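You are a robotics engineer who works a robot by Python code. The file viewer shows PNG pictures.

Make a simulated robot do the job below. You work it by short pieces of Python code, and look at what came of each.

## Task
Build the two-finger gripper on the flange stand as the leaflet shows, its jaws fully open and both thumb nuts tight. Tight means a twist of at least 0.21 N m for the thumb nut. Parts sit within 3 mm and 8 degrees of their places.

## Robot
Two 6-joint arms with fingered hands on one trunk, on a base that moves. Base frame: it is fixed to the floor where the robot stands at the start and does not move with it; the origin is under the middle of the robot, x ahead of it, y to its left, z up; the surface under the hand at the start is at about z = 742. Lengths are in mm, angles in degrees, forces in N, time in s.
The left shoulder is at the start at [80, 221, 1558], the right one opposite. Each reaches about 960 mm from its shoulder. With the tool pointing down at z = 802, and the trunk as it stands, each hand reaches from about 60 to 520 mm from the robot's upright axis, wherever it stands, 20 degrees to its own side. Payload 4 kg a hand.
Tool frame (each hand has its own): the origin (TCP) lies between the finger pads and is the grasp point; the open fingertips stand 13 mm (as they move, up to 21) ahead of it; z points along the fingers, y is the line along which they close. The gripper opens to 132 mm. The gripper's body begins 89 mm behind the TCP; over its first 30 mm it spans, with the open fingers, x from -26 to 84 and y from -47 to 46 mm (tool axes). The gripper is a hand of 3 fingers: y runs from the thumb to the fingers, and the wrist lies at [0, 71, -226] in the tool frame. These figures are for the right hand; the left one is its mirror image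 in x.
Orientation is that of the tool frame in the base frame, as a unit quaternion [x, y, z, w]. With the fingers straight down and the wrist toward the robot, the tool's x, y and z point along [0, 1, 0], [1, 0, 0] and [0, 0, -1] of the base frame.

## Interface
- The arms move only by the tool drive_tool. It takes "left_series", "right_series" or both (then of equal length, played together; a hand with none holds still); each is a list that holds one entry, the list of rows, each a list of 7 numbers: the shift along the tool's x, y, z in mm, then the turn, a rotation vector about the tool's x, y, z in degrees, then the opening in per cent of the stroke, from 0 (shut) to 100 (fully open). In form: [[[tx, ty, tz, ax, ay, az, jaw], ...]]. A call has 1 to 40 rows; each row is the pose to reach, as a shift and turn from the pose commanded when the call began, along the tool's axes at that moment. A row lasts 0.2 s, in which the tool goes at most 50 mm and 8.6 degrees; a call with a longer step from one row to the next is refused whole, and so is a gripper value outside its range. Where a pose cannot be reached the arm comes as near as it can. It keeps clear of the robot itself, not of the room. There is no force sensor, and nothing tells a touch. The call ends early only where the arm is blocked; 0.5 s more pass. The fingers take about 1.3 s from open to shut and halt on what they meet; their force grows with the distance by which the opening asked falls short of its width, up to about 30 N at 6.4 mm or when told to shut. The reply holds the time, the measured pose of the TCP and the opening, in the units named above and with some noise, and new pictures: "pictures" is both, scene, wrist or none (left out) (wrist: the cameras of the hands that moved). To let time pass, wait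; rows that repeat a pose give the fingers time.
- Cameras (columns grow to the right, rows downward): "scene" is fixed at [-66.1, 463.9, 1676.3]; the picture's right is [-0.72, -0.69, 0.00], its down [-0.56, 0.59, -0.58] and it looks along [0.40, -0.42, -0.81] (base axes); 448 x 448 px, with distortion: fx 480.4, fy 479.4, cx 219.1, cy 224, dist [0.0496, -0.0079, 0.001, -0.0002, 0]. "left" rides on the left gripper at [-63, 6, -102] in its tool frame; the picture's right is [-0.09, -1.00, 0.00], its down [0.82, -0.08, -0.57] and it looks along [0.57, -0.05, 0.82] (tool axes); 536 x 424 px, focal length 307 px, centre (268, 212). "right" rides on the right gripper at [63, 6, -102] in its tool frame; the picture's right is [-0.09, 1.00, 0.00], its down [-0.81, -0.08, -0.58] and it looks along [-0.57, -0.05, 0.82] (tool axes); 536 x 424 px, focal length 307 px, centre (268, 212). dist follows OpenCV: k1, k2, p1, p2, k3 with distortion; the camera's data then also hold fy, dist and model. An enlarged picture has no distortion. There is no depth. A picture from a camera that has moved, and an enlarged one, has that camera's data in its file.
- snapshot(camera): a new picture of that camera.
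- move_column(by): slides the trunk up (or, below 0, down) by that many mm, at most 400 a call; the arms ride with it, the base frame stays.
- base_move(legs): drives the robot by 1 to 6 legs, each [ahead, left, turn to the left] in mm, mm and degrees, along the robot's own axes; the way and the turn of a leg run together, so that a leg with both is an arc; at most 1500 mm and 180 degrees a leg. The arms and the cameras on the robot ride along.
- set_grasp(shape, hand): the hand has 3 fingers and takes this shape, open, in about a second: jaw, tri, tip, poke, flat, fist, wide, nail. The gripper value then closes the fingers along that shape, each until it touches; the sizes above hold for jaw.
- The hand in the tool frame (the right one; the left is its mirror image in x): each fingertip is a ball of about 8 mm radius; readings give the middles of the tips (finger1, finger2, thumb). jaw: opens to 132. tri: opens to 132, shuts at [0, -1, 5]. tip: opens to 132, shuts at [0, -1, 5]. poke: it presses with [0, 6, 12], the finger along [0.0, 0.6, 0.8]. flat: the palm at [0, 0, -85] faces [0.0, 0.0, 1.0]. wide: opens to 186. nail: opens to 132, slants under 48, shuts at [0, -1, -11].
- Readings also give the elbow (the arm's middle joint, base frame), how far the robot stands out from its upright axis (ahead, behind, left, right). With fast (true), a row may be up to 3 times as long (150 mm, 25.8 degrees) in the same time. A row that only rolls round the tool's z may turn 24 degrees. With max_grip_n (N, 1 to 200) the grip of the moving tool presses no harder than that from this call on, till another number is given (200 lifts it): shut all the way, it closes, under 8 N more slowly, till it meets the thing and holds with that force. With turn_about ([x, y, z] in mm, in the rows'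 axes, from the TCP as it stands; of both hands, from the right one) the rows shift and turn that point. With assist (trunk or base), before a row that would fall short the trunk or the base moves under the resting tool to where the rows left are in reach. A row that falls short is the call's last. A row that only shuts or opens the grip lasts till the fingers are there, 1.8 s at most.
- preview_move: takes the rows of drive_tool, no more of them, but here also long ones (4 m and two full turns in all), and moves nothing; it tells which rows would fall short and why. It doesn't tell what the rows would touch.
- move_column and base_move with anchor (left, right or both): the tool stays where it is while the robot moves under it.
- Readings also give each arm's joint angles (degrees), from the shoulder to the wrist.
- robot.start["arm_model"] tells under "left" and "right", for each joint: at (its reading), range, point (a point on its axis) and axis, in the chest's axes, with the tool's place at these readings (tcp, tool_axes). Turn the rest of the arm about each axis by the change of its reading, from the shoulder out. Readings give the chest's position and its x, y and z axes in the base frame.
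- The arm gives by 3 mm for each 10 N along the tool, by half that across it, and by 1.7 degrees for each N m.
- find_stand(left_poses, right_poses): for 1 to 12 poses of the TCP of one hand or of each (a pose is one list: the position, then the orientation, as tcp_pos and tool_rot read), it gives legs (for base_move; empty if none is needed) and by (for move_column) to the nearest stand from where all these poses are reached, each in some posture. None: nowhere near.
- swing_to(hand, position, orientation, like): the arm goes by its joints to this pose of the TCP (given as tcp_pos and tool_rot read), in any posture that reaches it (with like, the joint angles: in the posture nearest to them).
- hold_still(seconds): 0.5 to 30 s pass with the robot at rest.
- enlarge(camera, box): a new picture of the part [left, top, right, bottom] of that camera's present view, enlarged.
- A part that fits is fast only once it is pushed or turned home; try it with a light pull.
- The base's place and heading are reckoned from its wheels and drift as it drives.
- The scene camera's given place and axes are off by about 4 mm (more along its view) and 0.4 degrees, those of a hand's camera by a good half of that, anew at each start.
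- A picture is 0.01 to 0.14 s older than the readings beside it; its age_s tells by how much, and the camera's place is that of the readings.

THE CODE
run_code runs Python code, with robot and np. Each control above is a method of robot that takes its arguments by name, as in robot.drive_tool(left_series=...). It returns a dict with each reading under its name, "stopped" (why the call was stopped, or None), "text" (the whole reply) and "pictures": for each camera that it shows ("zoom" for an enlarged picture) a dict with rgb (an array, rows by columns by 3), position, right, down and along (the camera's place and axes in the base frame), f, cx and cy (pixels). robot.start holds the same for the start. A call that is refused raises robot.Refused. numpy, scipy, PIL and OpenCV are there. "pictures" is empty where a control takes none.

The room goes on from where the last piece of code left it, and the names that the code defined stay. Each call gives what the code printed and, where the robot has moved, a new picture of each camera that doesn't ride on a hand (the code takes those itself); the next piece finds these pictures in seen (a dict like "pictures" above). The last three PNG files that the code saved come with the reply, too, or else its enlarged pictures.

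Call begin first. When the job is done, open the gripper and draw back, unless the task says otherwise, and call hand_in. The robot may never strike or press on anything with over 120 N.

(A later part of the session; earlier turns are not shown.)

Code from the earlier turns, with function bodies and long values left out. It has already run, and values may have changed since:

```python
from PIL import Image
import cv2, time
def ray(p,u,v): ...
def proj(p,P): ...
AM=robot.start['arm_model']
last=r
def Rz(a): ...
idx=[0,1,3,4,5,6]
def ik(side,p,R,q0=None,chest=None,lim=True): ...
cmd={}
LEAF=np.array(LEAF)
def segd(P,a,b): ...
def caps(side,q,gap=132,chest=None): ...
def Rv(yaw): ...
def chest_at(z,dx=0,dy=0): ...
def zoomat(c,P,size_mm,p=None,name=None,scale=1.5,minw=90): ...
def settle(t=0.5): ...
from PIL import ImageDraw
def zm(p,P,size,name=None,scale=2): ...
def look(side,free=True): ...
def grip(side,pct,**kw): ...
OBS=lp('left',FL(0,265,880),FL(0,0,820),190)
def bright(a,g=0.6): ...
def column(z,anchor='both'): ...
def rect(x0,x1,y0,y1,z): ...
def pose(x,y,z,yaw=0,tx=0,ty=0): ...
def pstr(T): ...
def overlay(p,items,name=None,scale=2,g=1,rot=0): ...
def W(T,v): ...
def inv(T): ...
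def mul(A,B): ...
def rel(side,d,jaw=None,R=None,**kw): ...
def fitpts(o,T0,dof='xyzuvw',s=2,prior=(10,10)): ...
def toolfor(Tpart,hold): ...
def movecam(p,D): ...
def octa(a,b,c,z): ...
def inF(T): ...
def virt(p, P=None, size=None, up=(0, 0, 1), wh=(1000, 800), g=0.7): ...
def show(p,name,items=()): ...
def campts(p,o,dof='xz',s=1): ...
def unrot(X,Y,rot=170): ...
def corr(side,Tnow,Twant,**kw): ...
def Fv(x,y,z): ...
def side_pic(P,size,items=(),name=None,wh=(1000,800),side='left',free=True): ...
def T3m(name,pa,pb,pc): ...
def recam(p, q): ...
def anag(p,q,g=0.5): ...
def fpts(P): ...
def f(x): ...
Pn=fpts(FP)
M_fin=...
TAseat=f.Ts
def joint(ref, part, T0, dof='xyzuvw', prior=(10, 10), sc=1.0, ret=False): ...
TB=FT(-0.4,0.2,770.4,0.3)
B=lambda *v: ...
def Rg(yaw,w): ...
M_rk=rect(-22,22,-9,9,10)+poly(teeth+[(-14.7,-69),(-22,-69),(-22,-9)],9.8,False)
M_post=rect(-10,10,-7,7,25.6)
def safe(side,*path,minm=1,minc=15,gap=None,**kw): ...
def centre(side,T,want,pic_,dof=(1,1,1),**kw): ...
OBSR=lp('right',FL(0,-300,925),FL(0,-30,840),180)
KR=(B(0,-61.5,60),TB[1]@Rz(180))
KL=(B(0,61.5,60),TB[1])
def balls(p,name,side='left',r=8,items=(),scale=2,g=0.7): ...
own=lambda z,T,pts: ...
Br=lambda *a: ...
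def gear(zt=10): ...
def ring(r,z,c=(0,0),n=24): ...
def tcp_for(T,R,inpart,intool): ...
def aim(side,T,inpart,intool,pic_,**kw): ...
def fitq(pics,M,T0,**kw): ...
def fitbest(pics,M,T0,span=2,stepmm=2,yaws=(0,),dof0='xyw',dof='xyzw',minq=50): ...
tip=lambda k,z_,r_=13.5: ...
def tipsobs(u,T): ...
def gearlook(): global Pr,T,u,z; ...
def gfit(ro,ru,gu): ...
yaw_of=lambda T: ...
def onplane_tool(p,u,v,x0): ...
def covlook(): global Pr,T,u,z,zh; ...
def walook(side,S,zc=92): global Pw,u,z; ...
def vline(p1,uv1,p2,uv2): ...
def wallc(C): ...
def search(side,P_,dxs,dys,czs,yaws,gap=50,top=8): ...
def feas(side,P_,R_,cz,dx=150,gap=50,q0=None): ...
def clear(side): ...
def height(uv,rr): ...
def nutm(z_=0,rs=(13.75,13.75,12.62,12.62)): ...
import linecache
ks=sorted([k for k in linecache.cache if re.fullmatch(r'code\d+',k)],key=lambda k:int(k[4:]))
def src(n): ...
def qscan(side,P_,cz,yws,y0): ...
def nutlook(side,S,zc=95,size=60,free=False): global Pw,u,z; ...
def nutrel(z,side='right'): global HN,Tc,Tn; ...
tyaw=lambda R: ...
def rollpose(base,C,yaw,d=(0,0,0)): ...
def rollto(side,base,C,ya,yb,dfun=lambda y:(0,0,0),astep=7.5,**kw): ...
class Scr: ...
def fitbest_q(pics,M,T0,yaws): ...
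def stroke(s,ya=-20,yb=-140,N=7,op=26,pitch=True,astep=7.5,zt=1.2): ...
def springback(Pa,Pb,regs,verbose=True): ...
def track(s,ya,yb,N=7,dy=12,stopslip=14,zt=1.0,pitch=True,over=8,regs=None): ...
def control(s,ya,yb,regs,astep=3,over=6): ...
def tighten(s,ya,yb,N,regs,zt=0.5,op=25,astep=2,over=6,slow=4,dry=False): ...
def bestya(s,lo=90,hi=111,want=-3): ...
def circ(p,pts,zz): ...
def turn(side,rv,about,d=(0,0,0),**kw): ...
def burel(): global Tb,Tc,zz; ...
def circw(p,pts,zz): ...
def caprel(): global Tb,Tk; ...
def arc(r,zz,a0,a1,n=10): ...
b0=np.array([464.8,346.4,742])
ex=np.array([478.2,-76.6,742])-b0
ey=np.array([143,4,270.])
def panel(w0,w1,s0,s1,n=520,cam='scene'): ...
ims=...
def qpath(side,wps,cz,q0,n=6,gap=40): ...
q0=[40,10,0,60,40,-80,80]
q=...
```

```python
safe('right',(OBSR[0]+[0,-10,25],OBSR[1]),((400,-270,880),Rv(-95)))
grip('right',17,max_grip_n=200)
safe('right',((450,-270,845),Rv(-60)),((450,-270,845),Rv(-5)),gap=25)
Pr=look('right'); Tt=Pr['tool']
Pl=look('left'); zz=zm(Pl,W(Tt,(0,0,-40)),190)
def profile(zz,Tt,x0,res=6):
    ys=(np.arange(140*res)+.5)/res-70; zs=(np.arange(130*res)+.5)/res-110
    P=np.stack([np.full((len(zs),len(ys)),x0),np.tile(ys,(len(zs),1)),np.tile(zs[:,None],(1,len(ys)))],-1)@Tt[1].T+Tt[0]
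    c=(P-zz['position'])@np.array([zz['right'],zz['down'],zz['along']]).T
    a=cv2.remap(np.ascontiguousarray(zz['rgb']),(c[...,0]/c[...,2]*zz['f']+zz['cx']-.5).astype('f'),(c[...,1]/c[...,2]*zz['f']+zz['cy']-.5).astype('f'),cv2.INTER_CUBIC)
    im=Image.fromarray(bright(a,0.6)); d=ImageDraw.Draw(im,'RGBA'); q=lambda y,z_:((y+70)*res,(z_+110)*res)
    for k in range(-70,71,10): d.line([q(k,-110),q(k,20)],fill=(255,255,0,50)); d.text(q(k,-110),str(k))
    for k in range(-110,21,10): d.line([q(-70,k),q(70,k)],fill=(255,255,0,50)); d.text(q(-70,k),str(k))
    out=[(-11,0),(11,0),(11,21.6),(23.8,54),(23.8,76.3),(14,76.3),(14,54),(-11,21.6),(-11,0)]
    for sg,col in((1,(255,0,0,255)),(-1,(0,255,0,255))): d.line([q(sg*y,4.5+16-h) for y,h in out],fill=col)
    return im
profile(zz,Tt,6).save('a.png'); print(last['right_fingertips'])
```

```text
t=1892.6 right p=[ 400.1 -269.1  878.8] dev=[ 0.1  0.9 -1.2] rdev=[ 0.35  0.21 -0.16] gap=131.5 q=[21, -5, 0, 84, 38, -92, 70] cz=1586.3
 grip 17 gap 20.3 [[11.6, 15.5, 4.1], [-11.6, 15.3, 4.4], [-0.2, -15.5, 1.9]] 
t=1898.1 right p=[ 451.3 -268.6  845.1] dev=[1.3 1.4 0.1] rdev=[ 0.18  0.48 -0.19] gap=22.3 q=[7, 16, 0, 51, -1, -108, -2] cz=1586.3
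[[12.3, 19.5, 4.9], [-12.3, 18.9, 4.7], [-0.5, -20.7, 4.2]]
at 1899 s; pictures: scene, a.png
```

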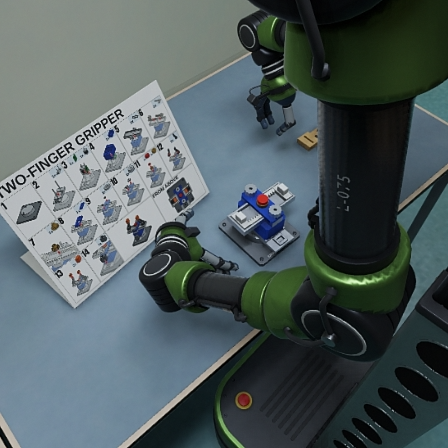

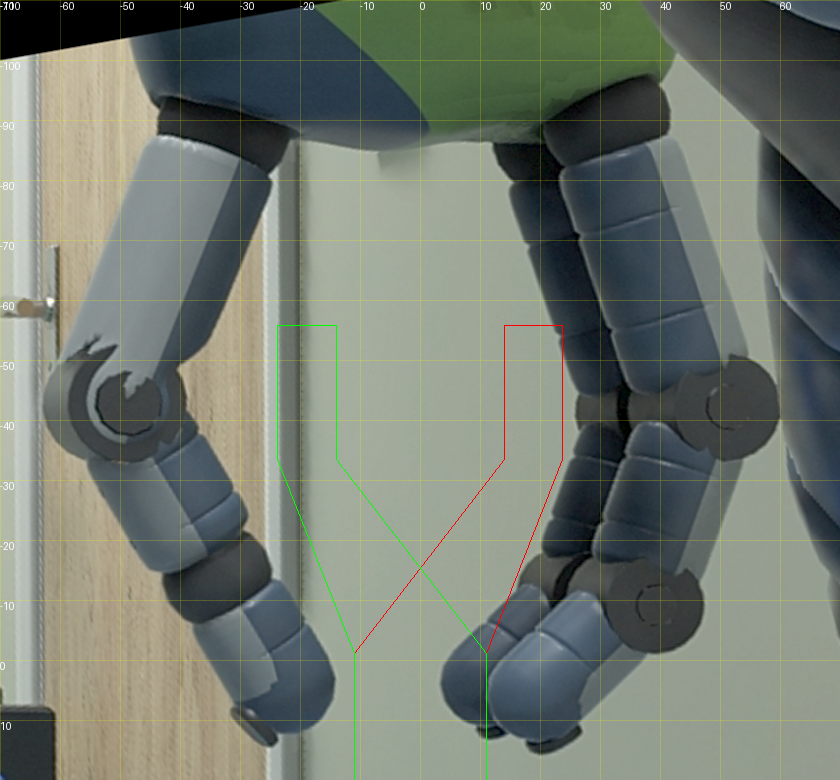

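```python
safe('right',((450,-270,845),Rv(-60)),((430,-300,880),Rv(-95)),gap=25)
grip('right',31,max_grip_n=10)
column(1505)
TFB=pose(394.2,-495.0,744.6,-4.6)
Rf=Rv(-94.6)
safe('right',((410,-400,880),Rf),(W(TFB,(0,12,112)),Rf),gap=42,step=25)
Pr=look('right'); z=zm(Pr,W(TFB,(0,15,45)),130); overlay(z,[(M_fin,TFB),(M_fin,TAseat)],'a.png',g=0.45)
```

```text
t=1902.1 right p=[ 427.3 -300.   880.5] dev=[-2.7  0.   0.5] rdev=[-0.   -0.11  0.07] gap=22.3 q=[24, 1, 0, 78, 38, -93, 68] cz=1586.9
 grip 31 gap 39.6 [[12.2, 28.4, 5.1], [-11.7, 28.1, 5.2], [-0.5, -28.9, 3.8]] 
column [4.3, 0.3, 1507.8] None []
t=1905.0 left p=[327.3  86.8 847.1] dev=[0.78 0.59 0.96] rdev=[0.01 0.08 0.11] gap=130.9 q=[11, -27, 0, 95, 76, -51, 126] cz=1508.2
t=1905.0 right p=[ 428.3 -300.1  882.1] dev=[-1.7 -0.1  2.1] rdev=[-0.   -0.11  0.07] gap=39.7 q=[24, -2, 0, 94, 39, -104, 77] cz=1508.2
t=1908.0 right p=[ 398.  -481.7  857.2] dev=[2.84 1.34 0.6 ] rdev=[-0.   -0.11 -0.33] gap=40.2 q=[47, 12, 0, 73, 31, -112, 52] cz=1509.2
at 1909 s; pictures: scene, a.png
```

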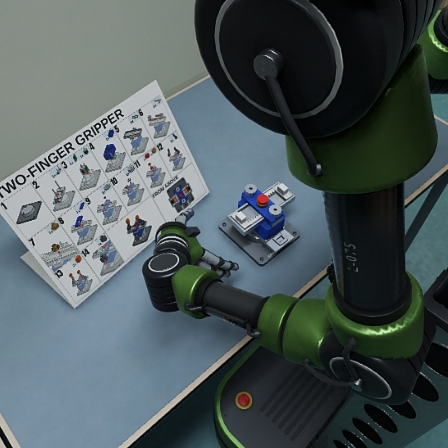

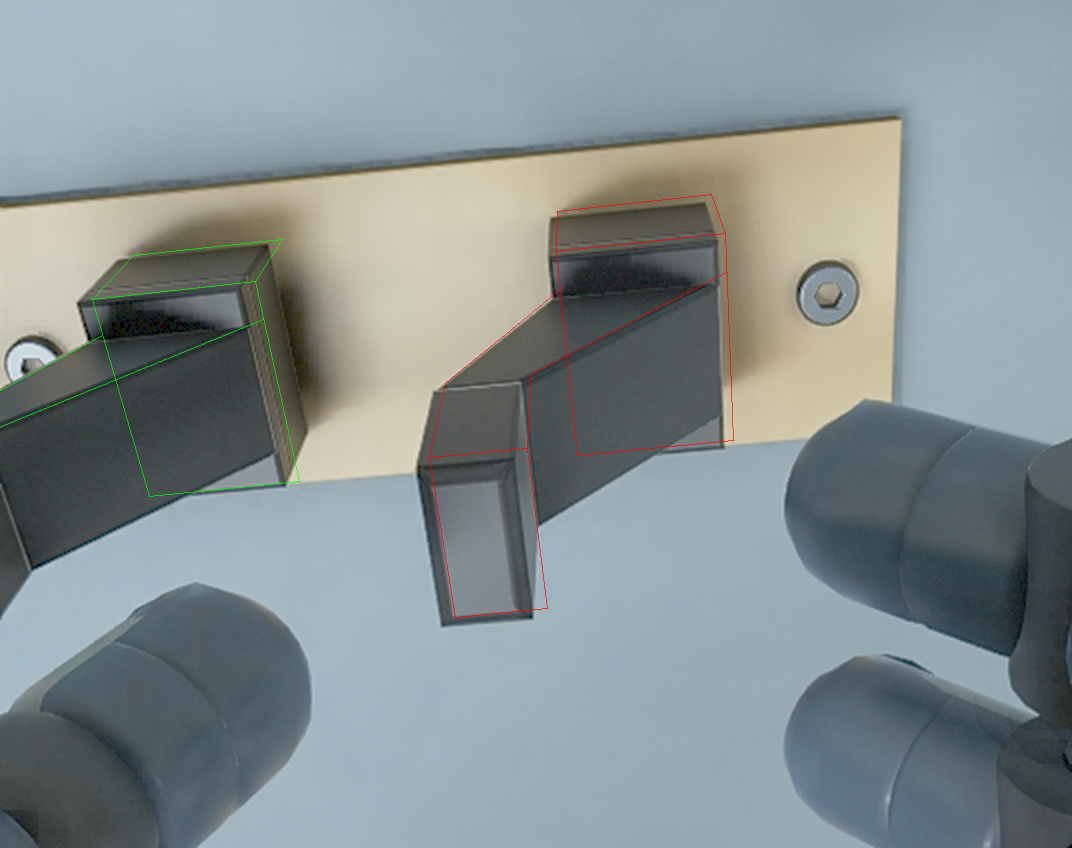

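```python
pp=dict(flb=(551,218),frb=(706,203),flt=(551,257),frt=(716,240),nrt=(724,448),bl=(434,391),br=(522,380),tfl=(418,466),tfr=(513,457),tnr=(533,617),tnl=(442,626))
T=fitpts([(z,Pn[k],uv) for k,uv in pp.items()],TFB,dof='xyzw'); print(pstr(T))
TFB=(np.array([T[0][0],T[0][1],T[0][2]]),T[1]); Rf=Rv(yaw_of(TFB)-90)
def fpose(TF,y,h,R): return (W(TF,(0,y,h))-R@np.array([-0.2,0,4.5]),R)
safe('right',fpose(TFB,14,95,Rf),fpose(TFB,14,66,Rf),gap=42,step=10)
Pr=look('right'); z=zm(Pr,W(TFB,(0,8,35)),100); T,q_=fitq([z],M_fin,TFB,dof='xy',rng=(1.5,1,0.6)); print(pstr(T),q_)
balls(z,'a.png','right',items=[(M_fin,T)],g=0.45)
```

```text
pts [ 393.88 -493.65  745.7 ] yaw -5.21 tilt(x,y) -0.00,0.00 res [0.21 0.23 0.35 0.29 0.1  0.17 0.2  0.1  0.24 0.18 0.13]
[ 393.88 -493.65  745.7 ] yaw -5.21 tilt(x,y) -0.00,0.00
t=1910.1 right p=[ 392.6 -478.6  816.9] dev=[-2.75  1.13  0.7 ] rdev=[-0.01 -0.11  0.28] gap=40.2 q=[47, 13, 0, 65, 29, -105, 48] cz=1509.2
[ 394.51 -494.12  745.7 ] yaw -5.21 tilt(x,y) -0.00,0.00 71.0
at 1911 s; pictures: scene, a.png
```

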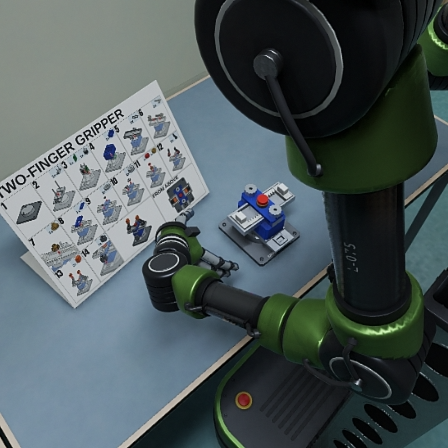

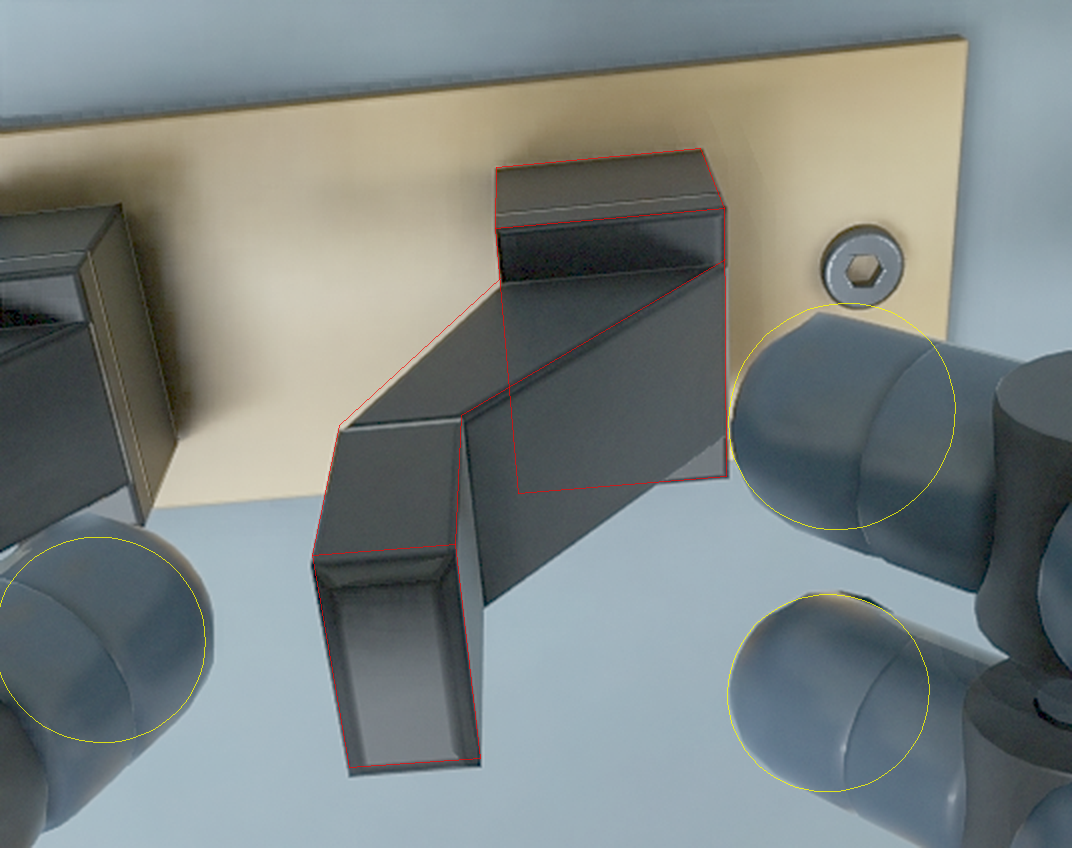

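```python
TFB=T; Rf=Rg(yaw_of(TFB)-90,22)
safe('right',fpose(TFB,12,50,Rf),fpose(TFB,1,26,Rf),gap=42,step=6,astep=2)
Pr=look('right'); z=zm(Pr,W(TFB,(0,8,35)),110)
def ffit(z,T0,dof='xy'):
    best=None
    for dx in (-1.5,0,1.5):
        for dy in (-1.5,0,1.5):
            T,q_=fitq([z],M_fin,(T0[0]+[dx,dy,0],T0[1]),dof='xy',rng=(1.2,0.7))
            if best is None or q_>best[1]: best=(T,q_)
    T,q_=fitq([z],M_fin,best[0],dof=dof,rng=(0.7,0.5,0.5)); print('fin',pstr(T),q_); return T
T=ffit(z,TFB,'xyz'); print(W(inv(Pr['tool']),W(T,(0,0,16.5))))
balls(z,'a.png','right',items=[(M_fin,T)],g=0.45)
```

```text
t=1912.6 right p=[ 393.8 -493.7  775.2] dev=[-1.03 -0.78 -1.  ] rdev=[ 0.12  0.09 -0.06] gap=40.2 q=[48, 16, 0, 54, 27, -96, 44] cz=1506.2
fin [ 394.42 -493.84  747.24] yaw -5.21 tilt(x,y) -0.00,0.00 79.0
[ 0.28  0.22 11.99]
at 1913 s; pictures: scene, a.png
```

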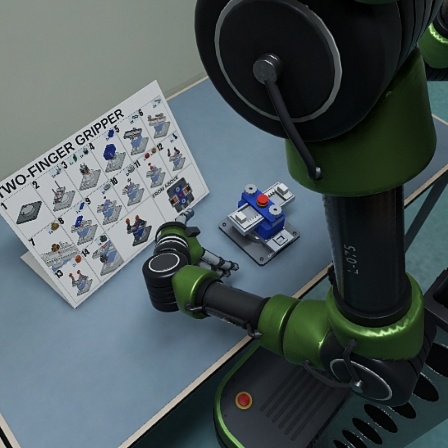

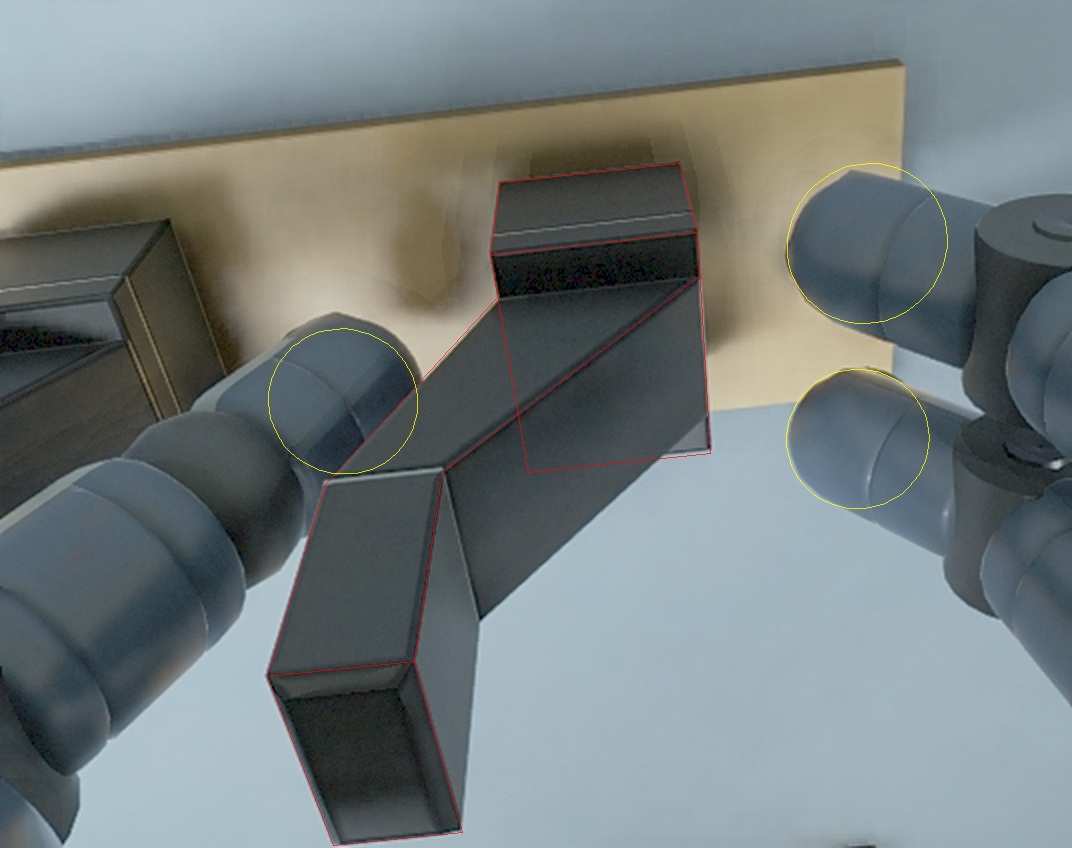

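```python
aim('right',T,(0,0,16),(-0.1,0,4.5),Pr,step=3)
Pr=look('right'); z=zm(Pr,W(TFB,(0,8,35)),110); T=ffit(z,T,'xyz'); h=W(inv(Pr['tool']),W(T,(0,0,16))); print(h)
if np.linalg.norm(h-[-0.1,0,4.5])>0.9:
    aim('right',T,(0,0,16),(-0.1,0,4.5),Pr,step=2,free=False)
    Pr=look('right',False); z=zm(Pr,W(TFB,(0,8,35)),110); T=ffit(z,T,'xyz'); h=W(inv(Pr['tool']),W(T,(0,0,16))); print(h)
assert np.linalg.norm(h-[-0.1,0,4.5])<1.6
H0=mul(inv(Pr['tool']),T)
grip('right',0,max_grip_n=12); settle(0.5)
rel('right',(0,0,18),step=2,free=False)
Pr=look('right'); z=zm(Pr,W(Pr['tool'],(0,-8,-14)),110); T=ffit(z,mul(Pr['tool'],H0),'xyzuvw'); HF=mul(inv(Pr['tool']),T); print(W(HF,(0,0,16)),last['right_fingertips'],last['right_finger_gap'])
balls(z,'a.png','right',items=[(M_fin,T)],g=0.45)
```

```text
t=1914.2 right p=[ 393.4 -492.2  767. ] dev=[-1.15  1.43 -0.73] rdev=[ 0.09  0.07 -0.16] gap=40.2 q=[48, 17, 0, 51, 27, -95, 44] cz=1506.3
fin [ 393.55 -493.86  746.75] yaw -5.21 tilt(x,y) -0.00,0.00 77.0
[-0.8   0.32  4.86]
 grip 0 gap 18.6 [[12.7, 17.4, 5.9], [-11.2, 17.7, 5.1], [0.0, -16.5, 3.7]] 
t=1918.9 right p=[ 395.4 -491.5  784.5] dev=[ 1.    1.89 -1.09] rdev=[ 0.06  0.06 -0.13] gap=18.5 q=[47, 16, 0, 57, 27, -98, 46] cz=1506.3
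fin [ 393.98 -493.42  765.34] yaw -5.14 tilt(x,y) 1.39,0.45 75.0
[-0.59  0.45  3.79] [[12.7, 17.4, 5.9], [-11.2, 17.7, 5.1], [0.0, -16.5, 3.7]] 18.5
at 1919 s; pictures: scene, a.png
```

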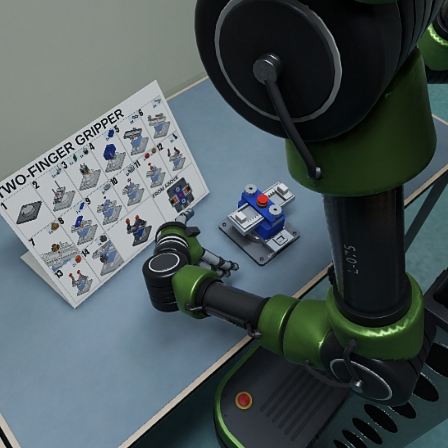

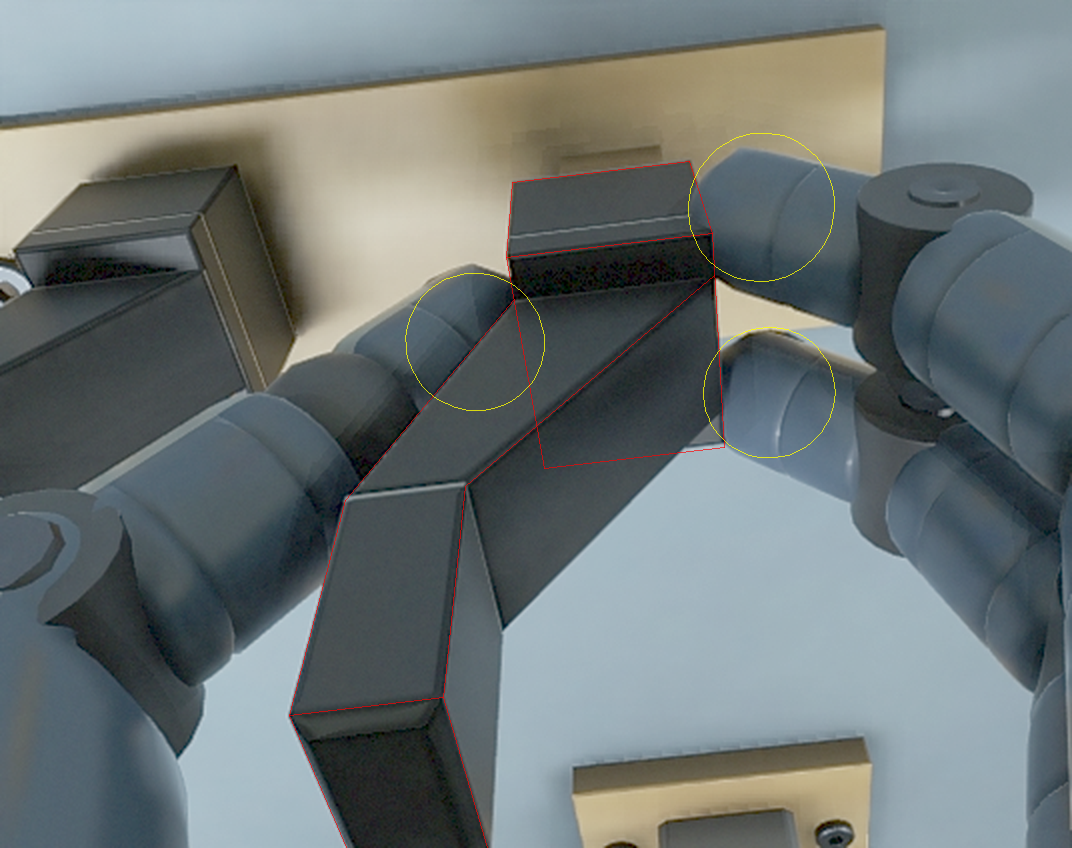

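```python
Rf=cmd['right'][1]
safe('right',((396,-495,835),Rf),step=12,gap=20)
column(1560)
safe('right',((398,-492,870),Rf),((400,-330,890),Rf),step=20,gap=20)
column(1590)
print(KL,KR); print(pstr(TB)); 
TS=pose(311.3,-63.3,770.4,-6.15)   # stack as it now sits
PR_=mul(TS,pose(0,-61.5,72,0))
Tt=toolfor((PR_[0]+[0,0,15+16],PR_[1]),HF)
safe('right',(Tt[0]+[10,-60,10],Tt[1]),Tt,step=20,gap=20)
Pr=look('right'); z=zm(Pr,W(PR_,(0,0,22)),110)
overlay(z,[(M_fin,mul(Pr['tool'],HF)),(rect(-10,10,-7,7,15)+rect(-10,10,-7,7,0),PR_)],'a.png',g=0.55)
u=side_pic(W(PR_,(0,0,30)),90,[],'b.png',side='left')
```

```text
t=1920.9 right p=[ 394.9 -495.1  835. ] dev=[-1.1 -0.1  0. ] rdev=[ 0.04  0.04 -0.12] gap=18.5 q=[48, 13, 0, 70, 28, -107, 50] cz=1506.2
column [4.3, -0.3, 1558.4] None []
t=1922.7 left p=[328.8  84.2 846.5] dev=[ 1.59 -2.53 -0.49] rdev=[ 0.07  0.1  -0.02] gap=130.9 q=[11, -23, 0, 83, 82, -49, 116] cz=1557.9
t=1922.7 right p=[ 394.8 -494.8  834.7] dev=[-1.2  0.2 -0.3] rdev=[ 0.04  0.04 -0.12] gap=19.0 q=[48, 16, 0, 56, 27, -98, 45] cz=1557.9
t=1926.2 right p=[ 398.4 -329.8  891.5] dev=[-1.6  0.2  1.5] rdev=[ 0.04  0.04 -0.12] gap=19.0 q=[29, -4, 0, 90, 34, -101, 69] cz=1556.9
column [4.6, 0.3, 1587.6] None []
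t=1927.7 left p=[328.6  84.8 846.3] dev=[-0.03  0.32 -0.25] rdev=[0.14 0.04 0.11] gap=130.9 q=[11, -20, 0, 75, 87, -49, 109] cz=1587.4
t=1927.7 right p=[ 396.7 -330.3  891.9] dev=[-3.3 -0.3  1.9] rdev=[ 0.04  0.04 -0.12] gap=19.0 q=[29, -3, 0, 84, 34, -97, 66] cz=1587.4
(array([315.92,  -3.07, 830.4 ]), array([[ 1.  ,  0.08,  0.  ],
       [-0.08,  1.  , -0.  ],
       [-0.  ,  0.  ,  1.  ]])) (array([ 305.92, -125.66,  830.4 ]), array([[-1.  , -0.08,  0.  ],
       [ 0.08, -1.  ,  0.  ],
       [ 0.  ,  0.  ,  1.  ]]))
[310.92 -64.37 770.4 ] yaw -4.66 tilt(x,y) 0.00,0.00
t=1930.8 right p=[ 304.2 -123.3  892.7] dev=[-1.15  0.49 -0.45] rdev=[0.   0.03 0.13] gap=19.0 q=[-11, -23, 0, 102, 36, -71, 97] cz=1586.8
at 1932 s; pictures: scene, a.png, b.png
```

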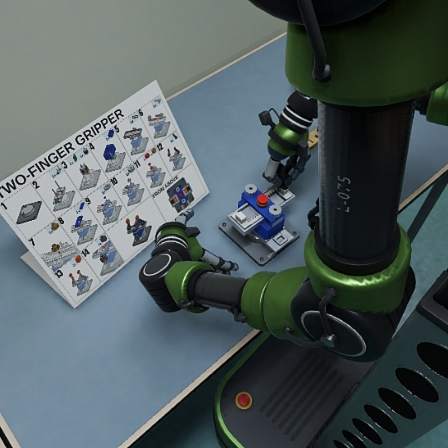

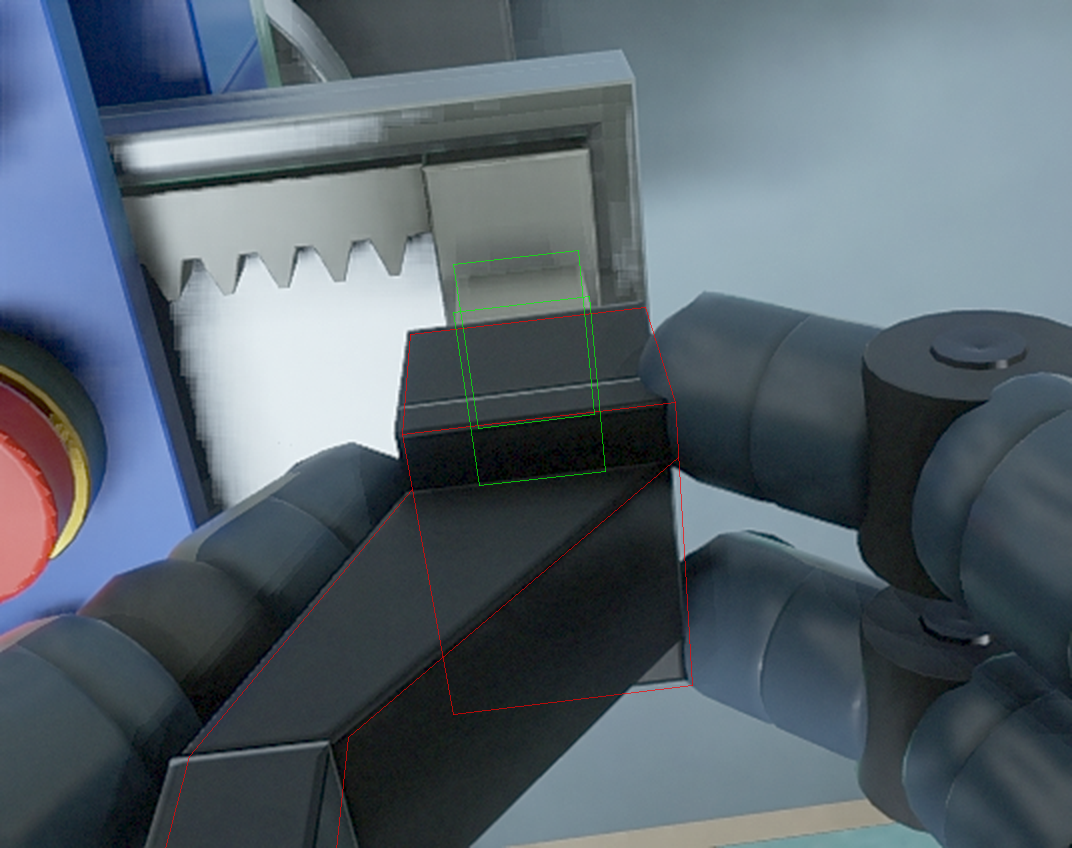

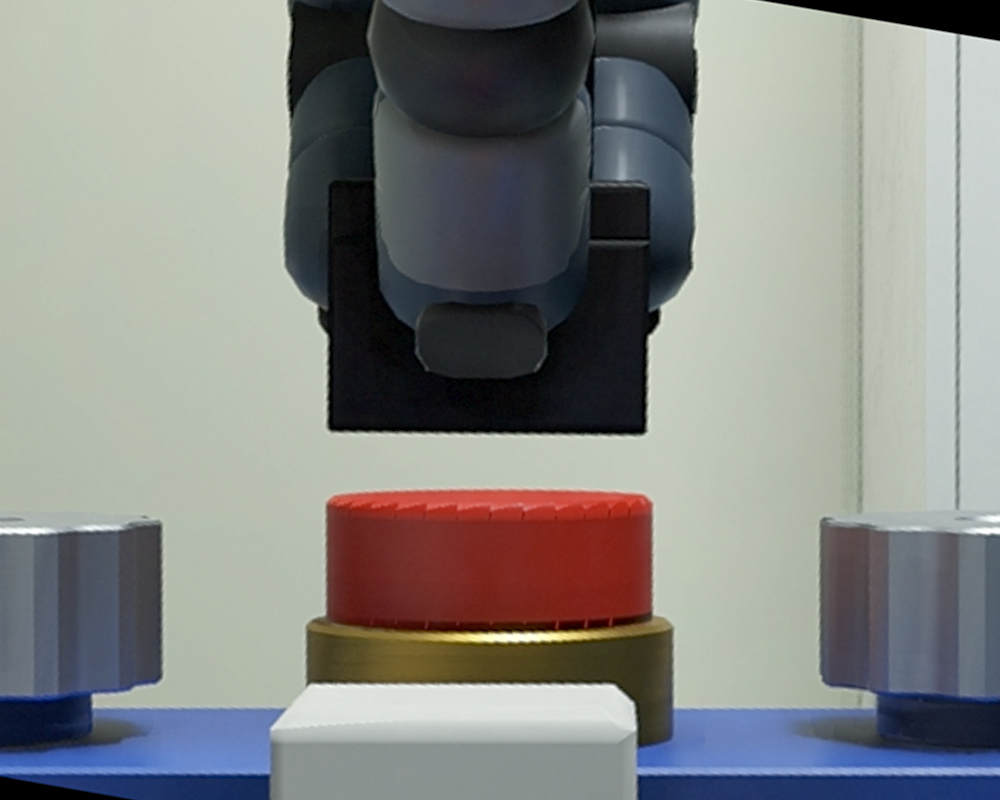

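```python
Pr=look('right'); z=zm(Pr,W(PR_,(0,6,35)),125)
T=ffit(z,mul(Pr['tool'],HF),'xyzuvw'); T=ffit(z,T,'xyzuvw'); HF=mul(inv(Pr['tool']),T); print(W(HF,(0,0,16)))
print(len(M_rk),np.round(np.array(M_rk).reshape(-1,3).min(0),1),np.round(np.array(M_rk).reshape(-1,3).max(0),1),np.round(np.array(M_post).reshape(-1,3),1)[:8])
K0=mul(TS,mul(inv(TB),KR)); 
K=fitbest([z],M_rk,K0,span=2,stepmm=1,dof0='xyw',dof='xyzw',minq=10)
overlay(z,[(M_fin,T),(M_rk+M_post,K)],'a.png',g=0.55)
```

```text
fin [ 304.6  -124.52  870.81] yaw -6.04 tilt(x,y) -1.48,0.69 50.0
fin [ 304.54 -124.69  870.96] yaw -5.97 tilt(x,y) -2.01,1.17 52.0
[-0.46 -0.59  5.02]
43 [-22.  -69.    9.8] [22.  9. 10.] [[-10.   -7.   25.6]
 [ 10.   -7.   25.6]
 [ 10.   -7.   25.6]
 [ 10.    7.   25.6]
 [ 10.    7.   25.6]
 [-10.    7.   25.6]
 [-10.    7.   25.6]
 [-10.   -7.   25.6]]
best [ 303.06 -124.29  830.06] yaw 173.31 tilt(x,y) -0.00,0.00 53.0
at 1932 s; pictures: scene, a.png
```

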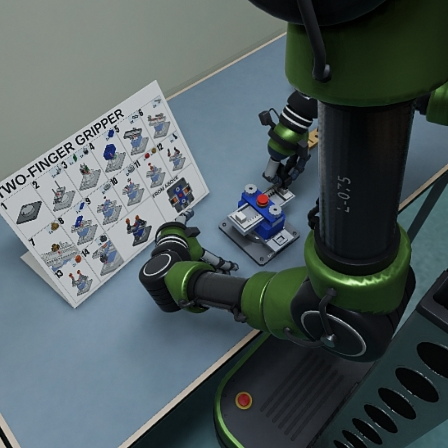

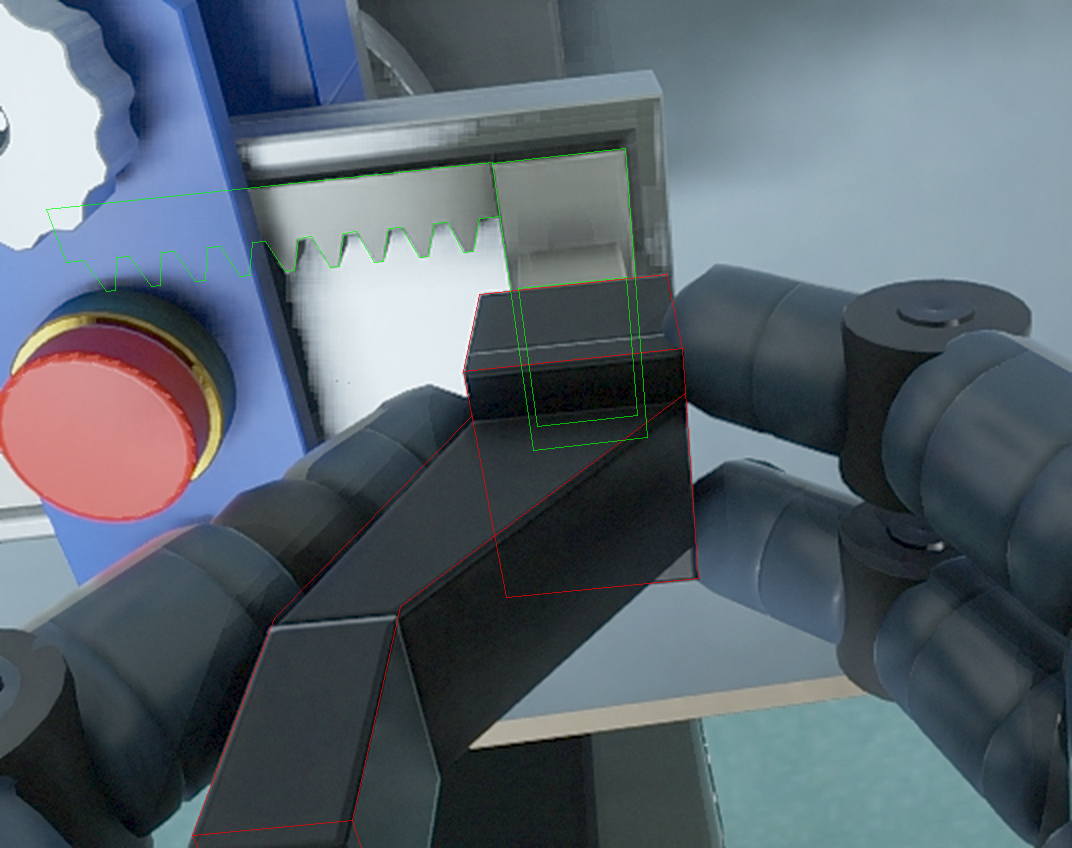

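```python
def ony(p,a,b,y,T=None):
    T=T or TS; o,d=ray(p,a,b); o=W(inv(T),o); d=T[1].T@d; return o+d*(y-o[1])/d[1]
print('near post',ony(u,453.5,760,68.5),'cap',ony(u,490,565,0),'bush',ony(u,490,660,0),'foot',ony(u,488.5,432,-50.5),ony(u,490,183,-50.5))
want=(K[0]+[0,0,25.6+4],Rz(yaw_of(K)-180))
corr('right',T,want,step=3,astep=1.5,free=False)
def finlook(Ksign,name='a.png'):
    global Pr,z,T,K,HF,u
    Pr=look('right',False); z=zm(Pr,W(Pr['tool'],(0,-4*Ksign,6)),125)
    T=ffit(z,mul(Pr['tool'],HF),'xyzuvw'); T=ffit(z,T,'xyzuvw'); HF=mul(inv(Pr['tool']),T)
    K=fitbest([z],M_rk,K,span=2,stepmm=1,dof0='xyw',dof='xyzw',minq=10)
    Q=mul(inv((K[0],K[1]@Rz(180))),T); print('foot in post frame',pstr((Q[0]-[0,0,25.6],Q[1])),'hold',W(HF,(0,0,16)))
    overlay(z,[(M_fin,T),(M_rk+M_post,K)],name,g=0.55)
finlook(1)
u=side_pic(W(PR_,(0,0,30)),90,[],'b.png',side='left')
```

```text
near post [ 1.05 68.5  84.49] cap [ 0.03  0.   90.91] bush [ 0.03  0.   83.95] foot [  0.87 -50.5   99.39] [  0.74 -50.5  121.04]
t=1933.4 right p=[ 304.1 -122.9  880.8] dev=[0.76 1.85 0.09] rdev=[-0.07 -0.11  0.22] gap=17.0 q=[-9, -23, 0, 100, 39, -68, 93] cz=1586.8
fin [ 304.5  -123.21  859.96] yaw -6.67 tilt(x,y) 0.06,-0.03 57.0
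fin [ 304.5  -123.22  859.97] yaw -6.67 tilt(x,y) 0.06,-0.04 58.0
best [ 303.38 -124.15  829.58] yaw 173.17 tilt(x,y) -0.00,0.00 51.0
foot in post frame [1.   1.06 4.78] yaw 0.15 tilt(x,y) 0.06,-0.03 hold [-0.38 -0.59  4.77]
at 1934 s; pictures: scene, a.png, b.png
```

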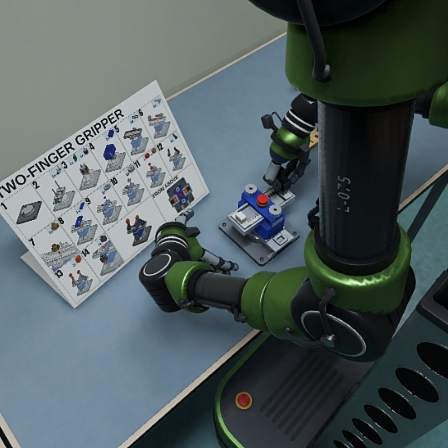

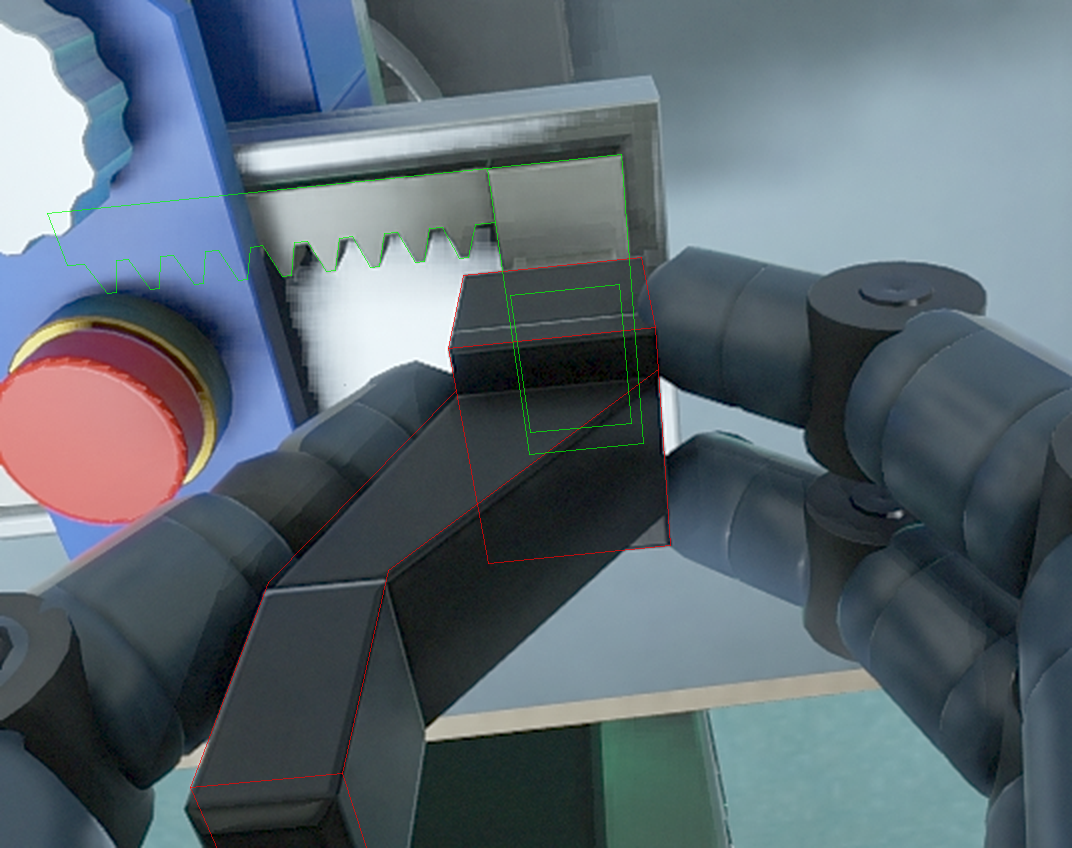

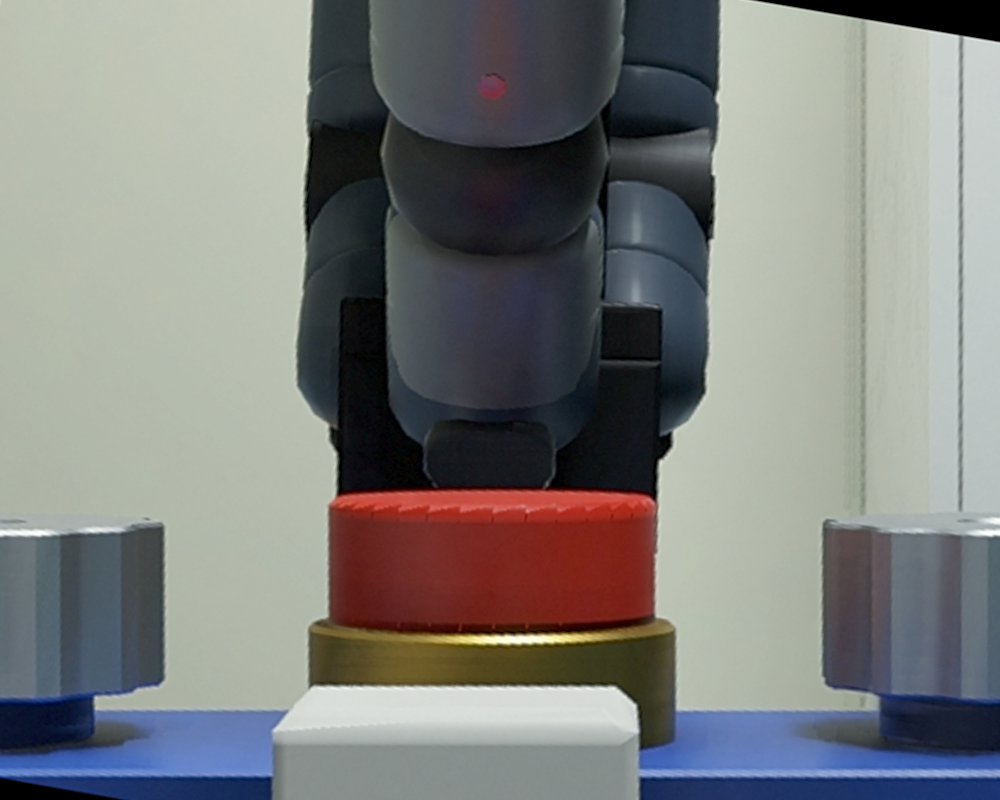

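```python
turn('right',(0,0.9,0),HF[0],(-1.0,-1.05,-3.0),step=1.5,free=False)
finlook(1)
u=side_pic(W(PR_,(0,0,30)),90,[],'b.png',side='left')
```

```text
t=1935.2 right p=[ 302.9 -122.8  877.7] dev=[ 0.31  2.95 -0.  ] rdev=[ 0.03 -0.22  0.21] gap=17.0 q=[-9, -23, 0, 99, 39, -69, 93] cz=1586.8
fin [ 303.17 -124.83  855.46] yaw -6.69 tilt(x,y) 0.07,0.65 57.0
fin [ 303.17 -124.83  855.46] yaw -6.69 tilt(x,y) 0.07,0.65 57.0
best [ 303.92 -125.01  828.44] yaw 173.17 tilt(x,y) -0.00,0.00 52.0
foot in post frame [-0.77  0.09  1.42] yaw 0.15 tilt(x,y) -0.01,0.66 hold [-0.33 -0.57  4.73]
at 1936 s; pictures: scene, a.png, b.png
```

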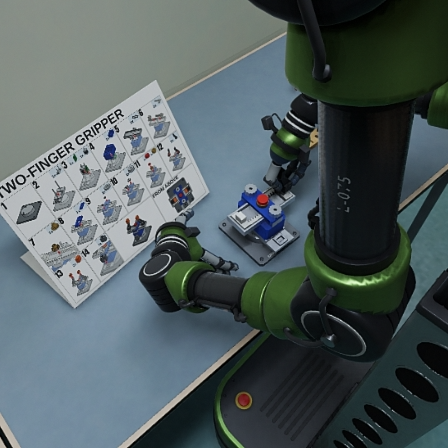

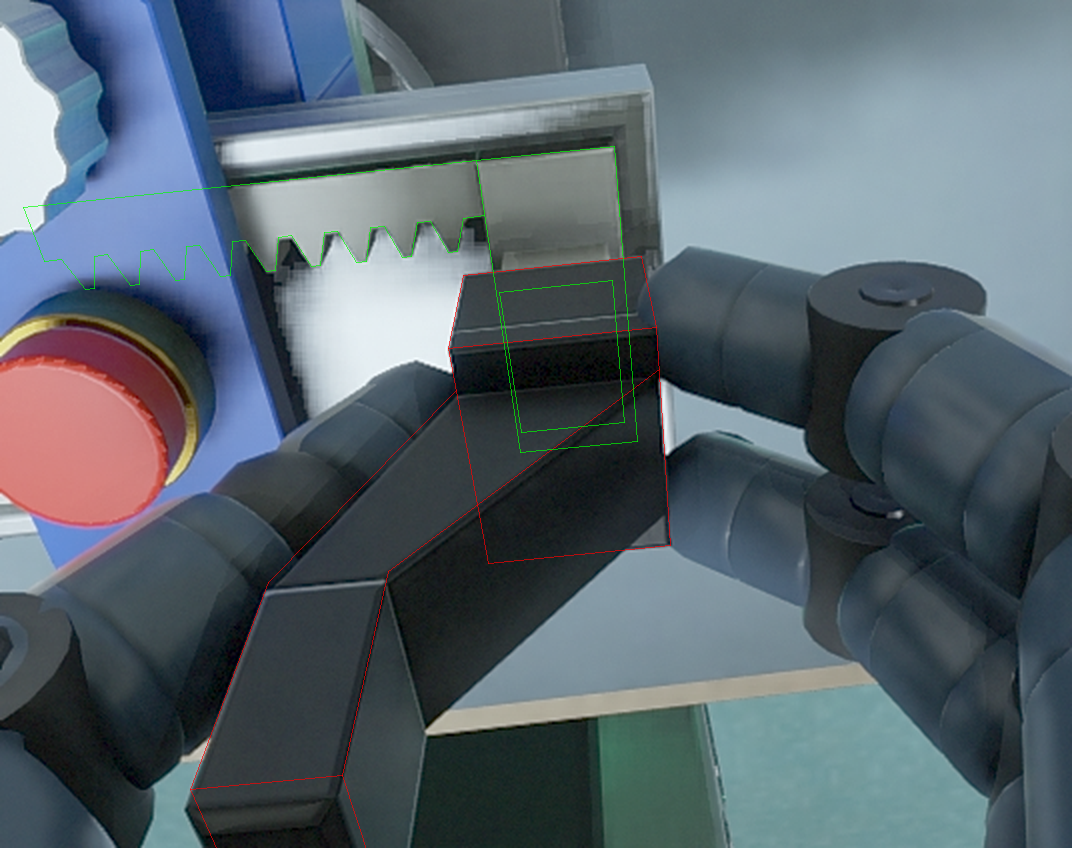

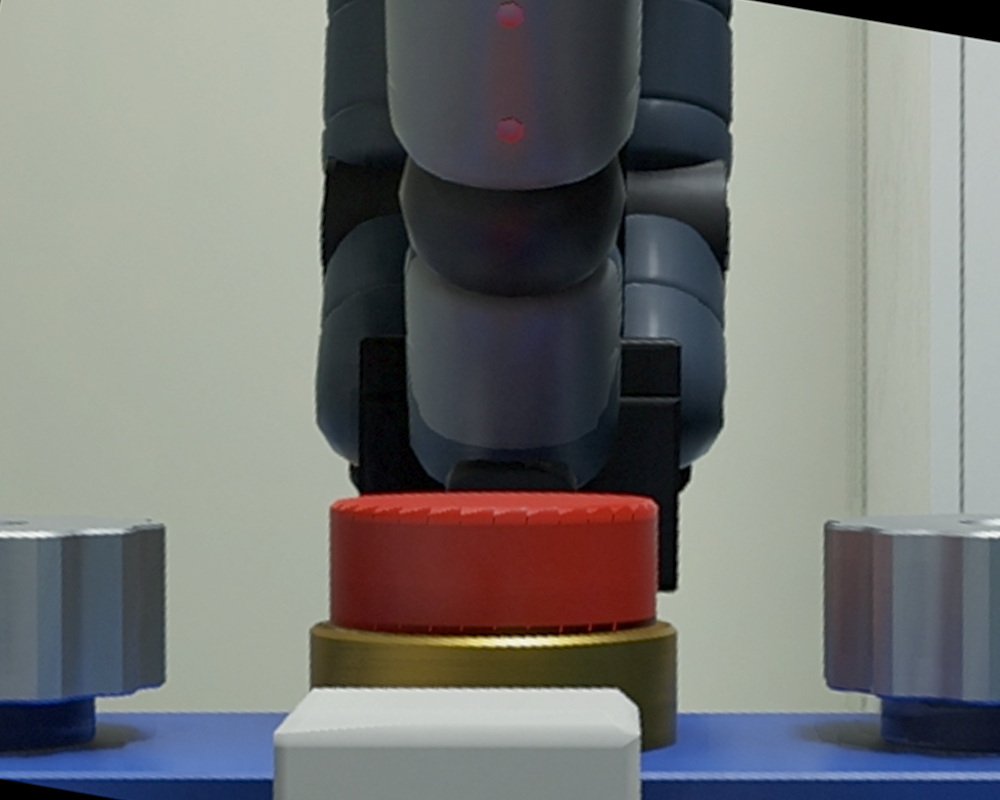

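```python
rel('right',TB[1]@np.array([0.7,-0.05,0]),free=False,quiet=True)
finlook(1)
Q=mul(inv((K[0],K[1]@Rz(180))),T); assert np.abs(Q[0][:2]).max()<0.7
rel('right',(0,0,-6),step=0.8,free=False)
finlook(1)
u=side_pic(W(PR_,(0,0,30)),90,[],'b.png',side='left')
```

```text
fin [ 303.6  -124.82  854.94] yaw -6.64 tilt(x,y) 0.12,0.77 58.0
fin [ 303.6  -124.82  854.94] yaw -6.64 tilt(x,y) 0.12,0.77 58.0
best [ 303.95 -125.    828.59] yaw 173.12 tilt(x,y) -0.00,0.00 51.0
foot in post frame [-0.37  0.14  0.74] yaw 0.24 tilt(x,y) 0.02,0.78 hold [-0.36 -0.57  4.76]
t=1939.3 right p=[ 304.7 -123.4  871.2] dev=[ 1.42  2.45 -0.5 ] rdev=[ 0.03 -0.22  0.21] gap=17.0 q=[-9, -22, 0, 97, 40, -68, 92] cz=1586.8
fin [ 304.08 -124.31  851.24] yaw -6.83 tilt(x,y) 0.54,0.49 55.0
fin [ 304.08 -124.31  851.25] yaw -6.82 tilt(x,y) 0.54,0.49 56.0
best [ 303.52 -124.66  830.04] yaw 172.95 tilt(x,y) -0.00,0.00 48.0
foot in post frame [ 0.52  0.42 -4.4 ] yaw 0.23 tilt(x,y) 0.48,0.55 hold [-0.28 -0.41  4.69]
at 1940 s; pictures: scene, a.png, b.png
```

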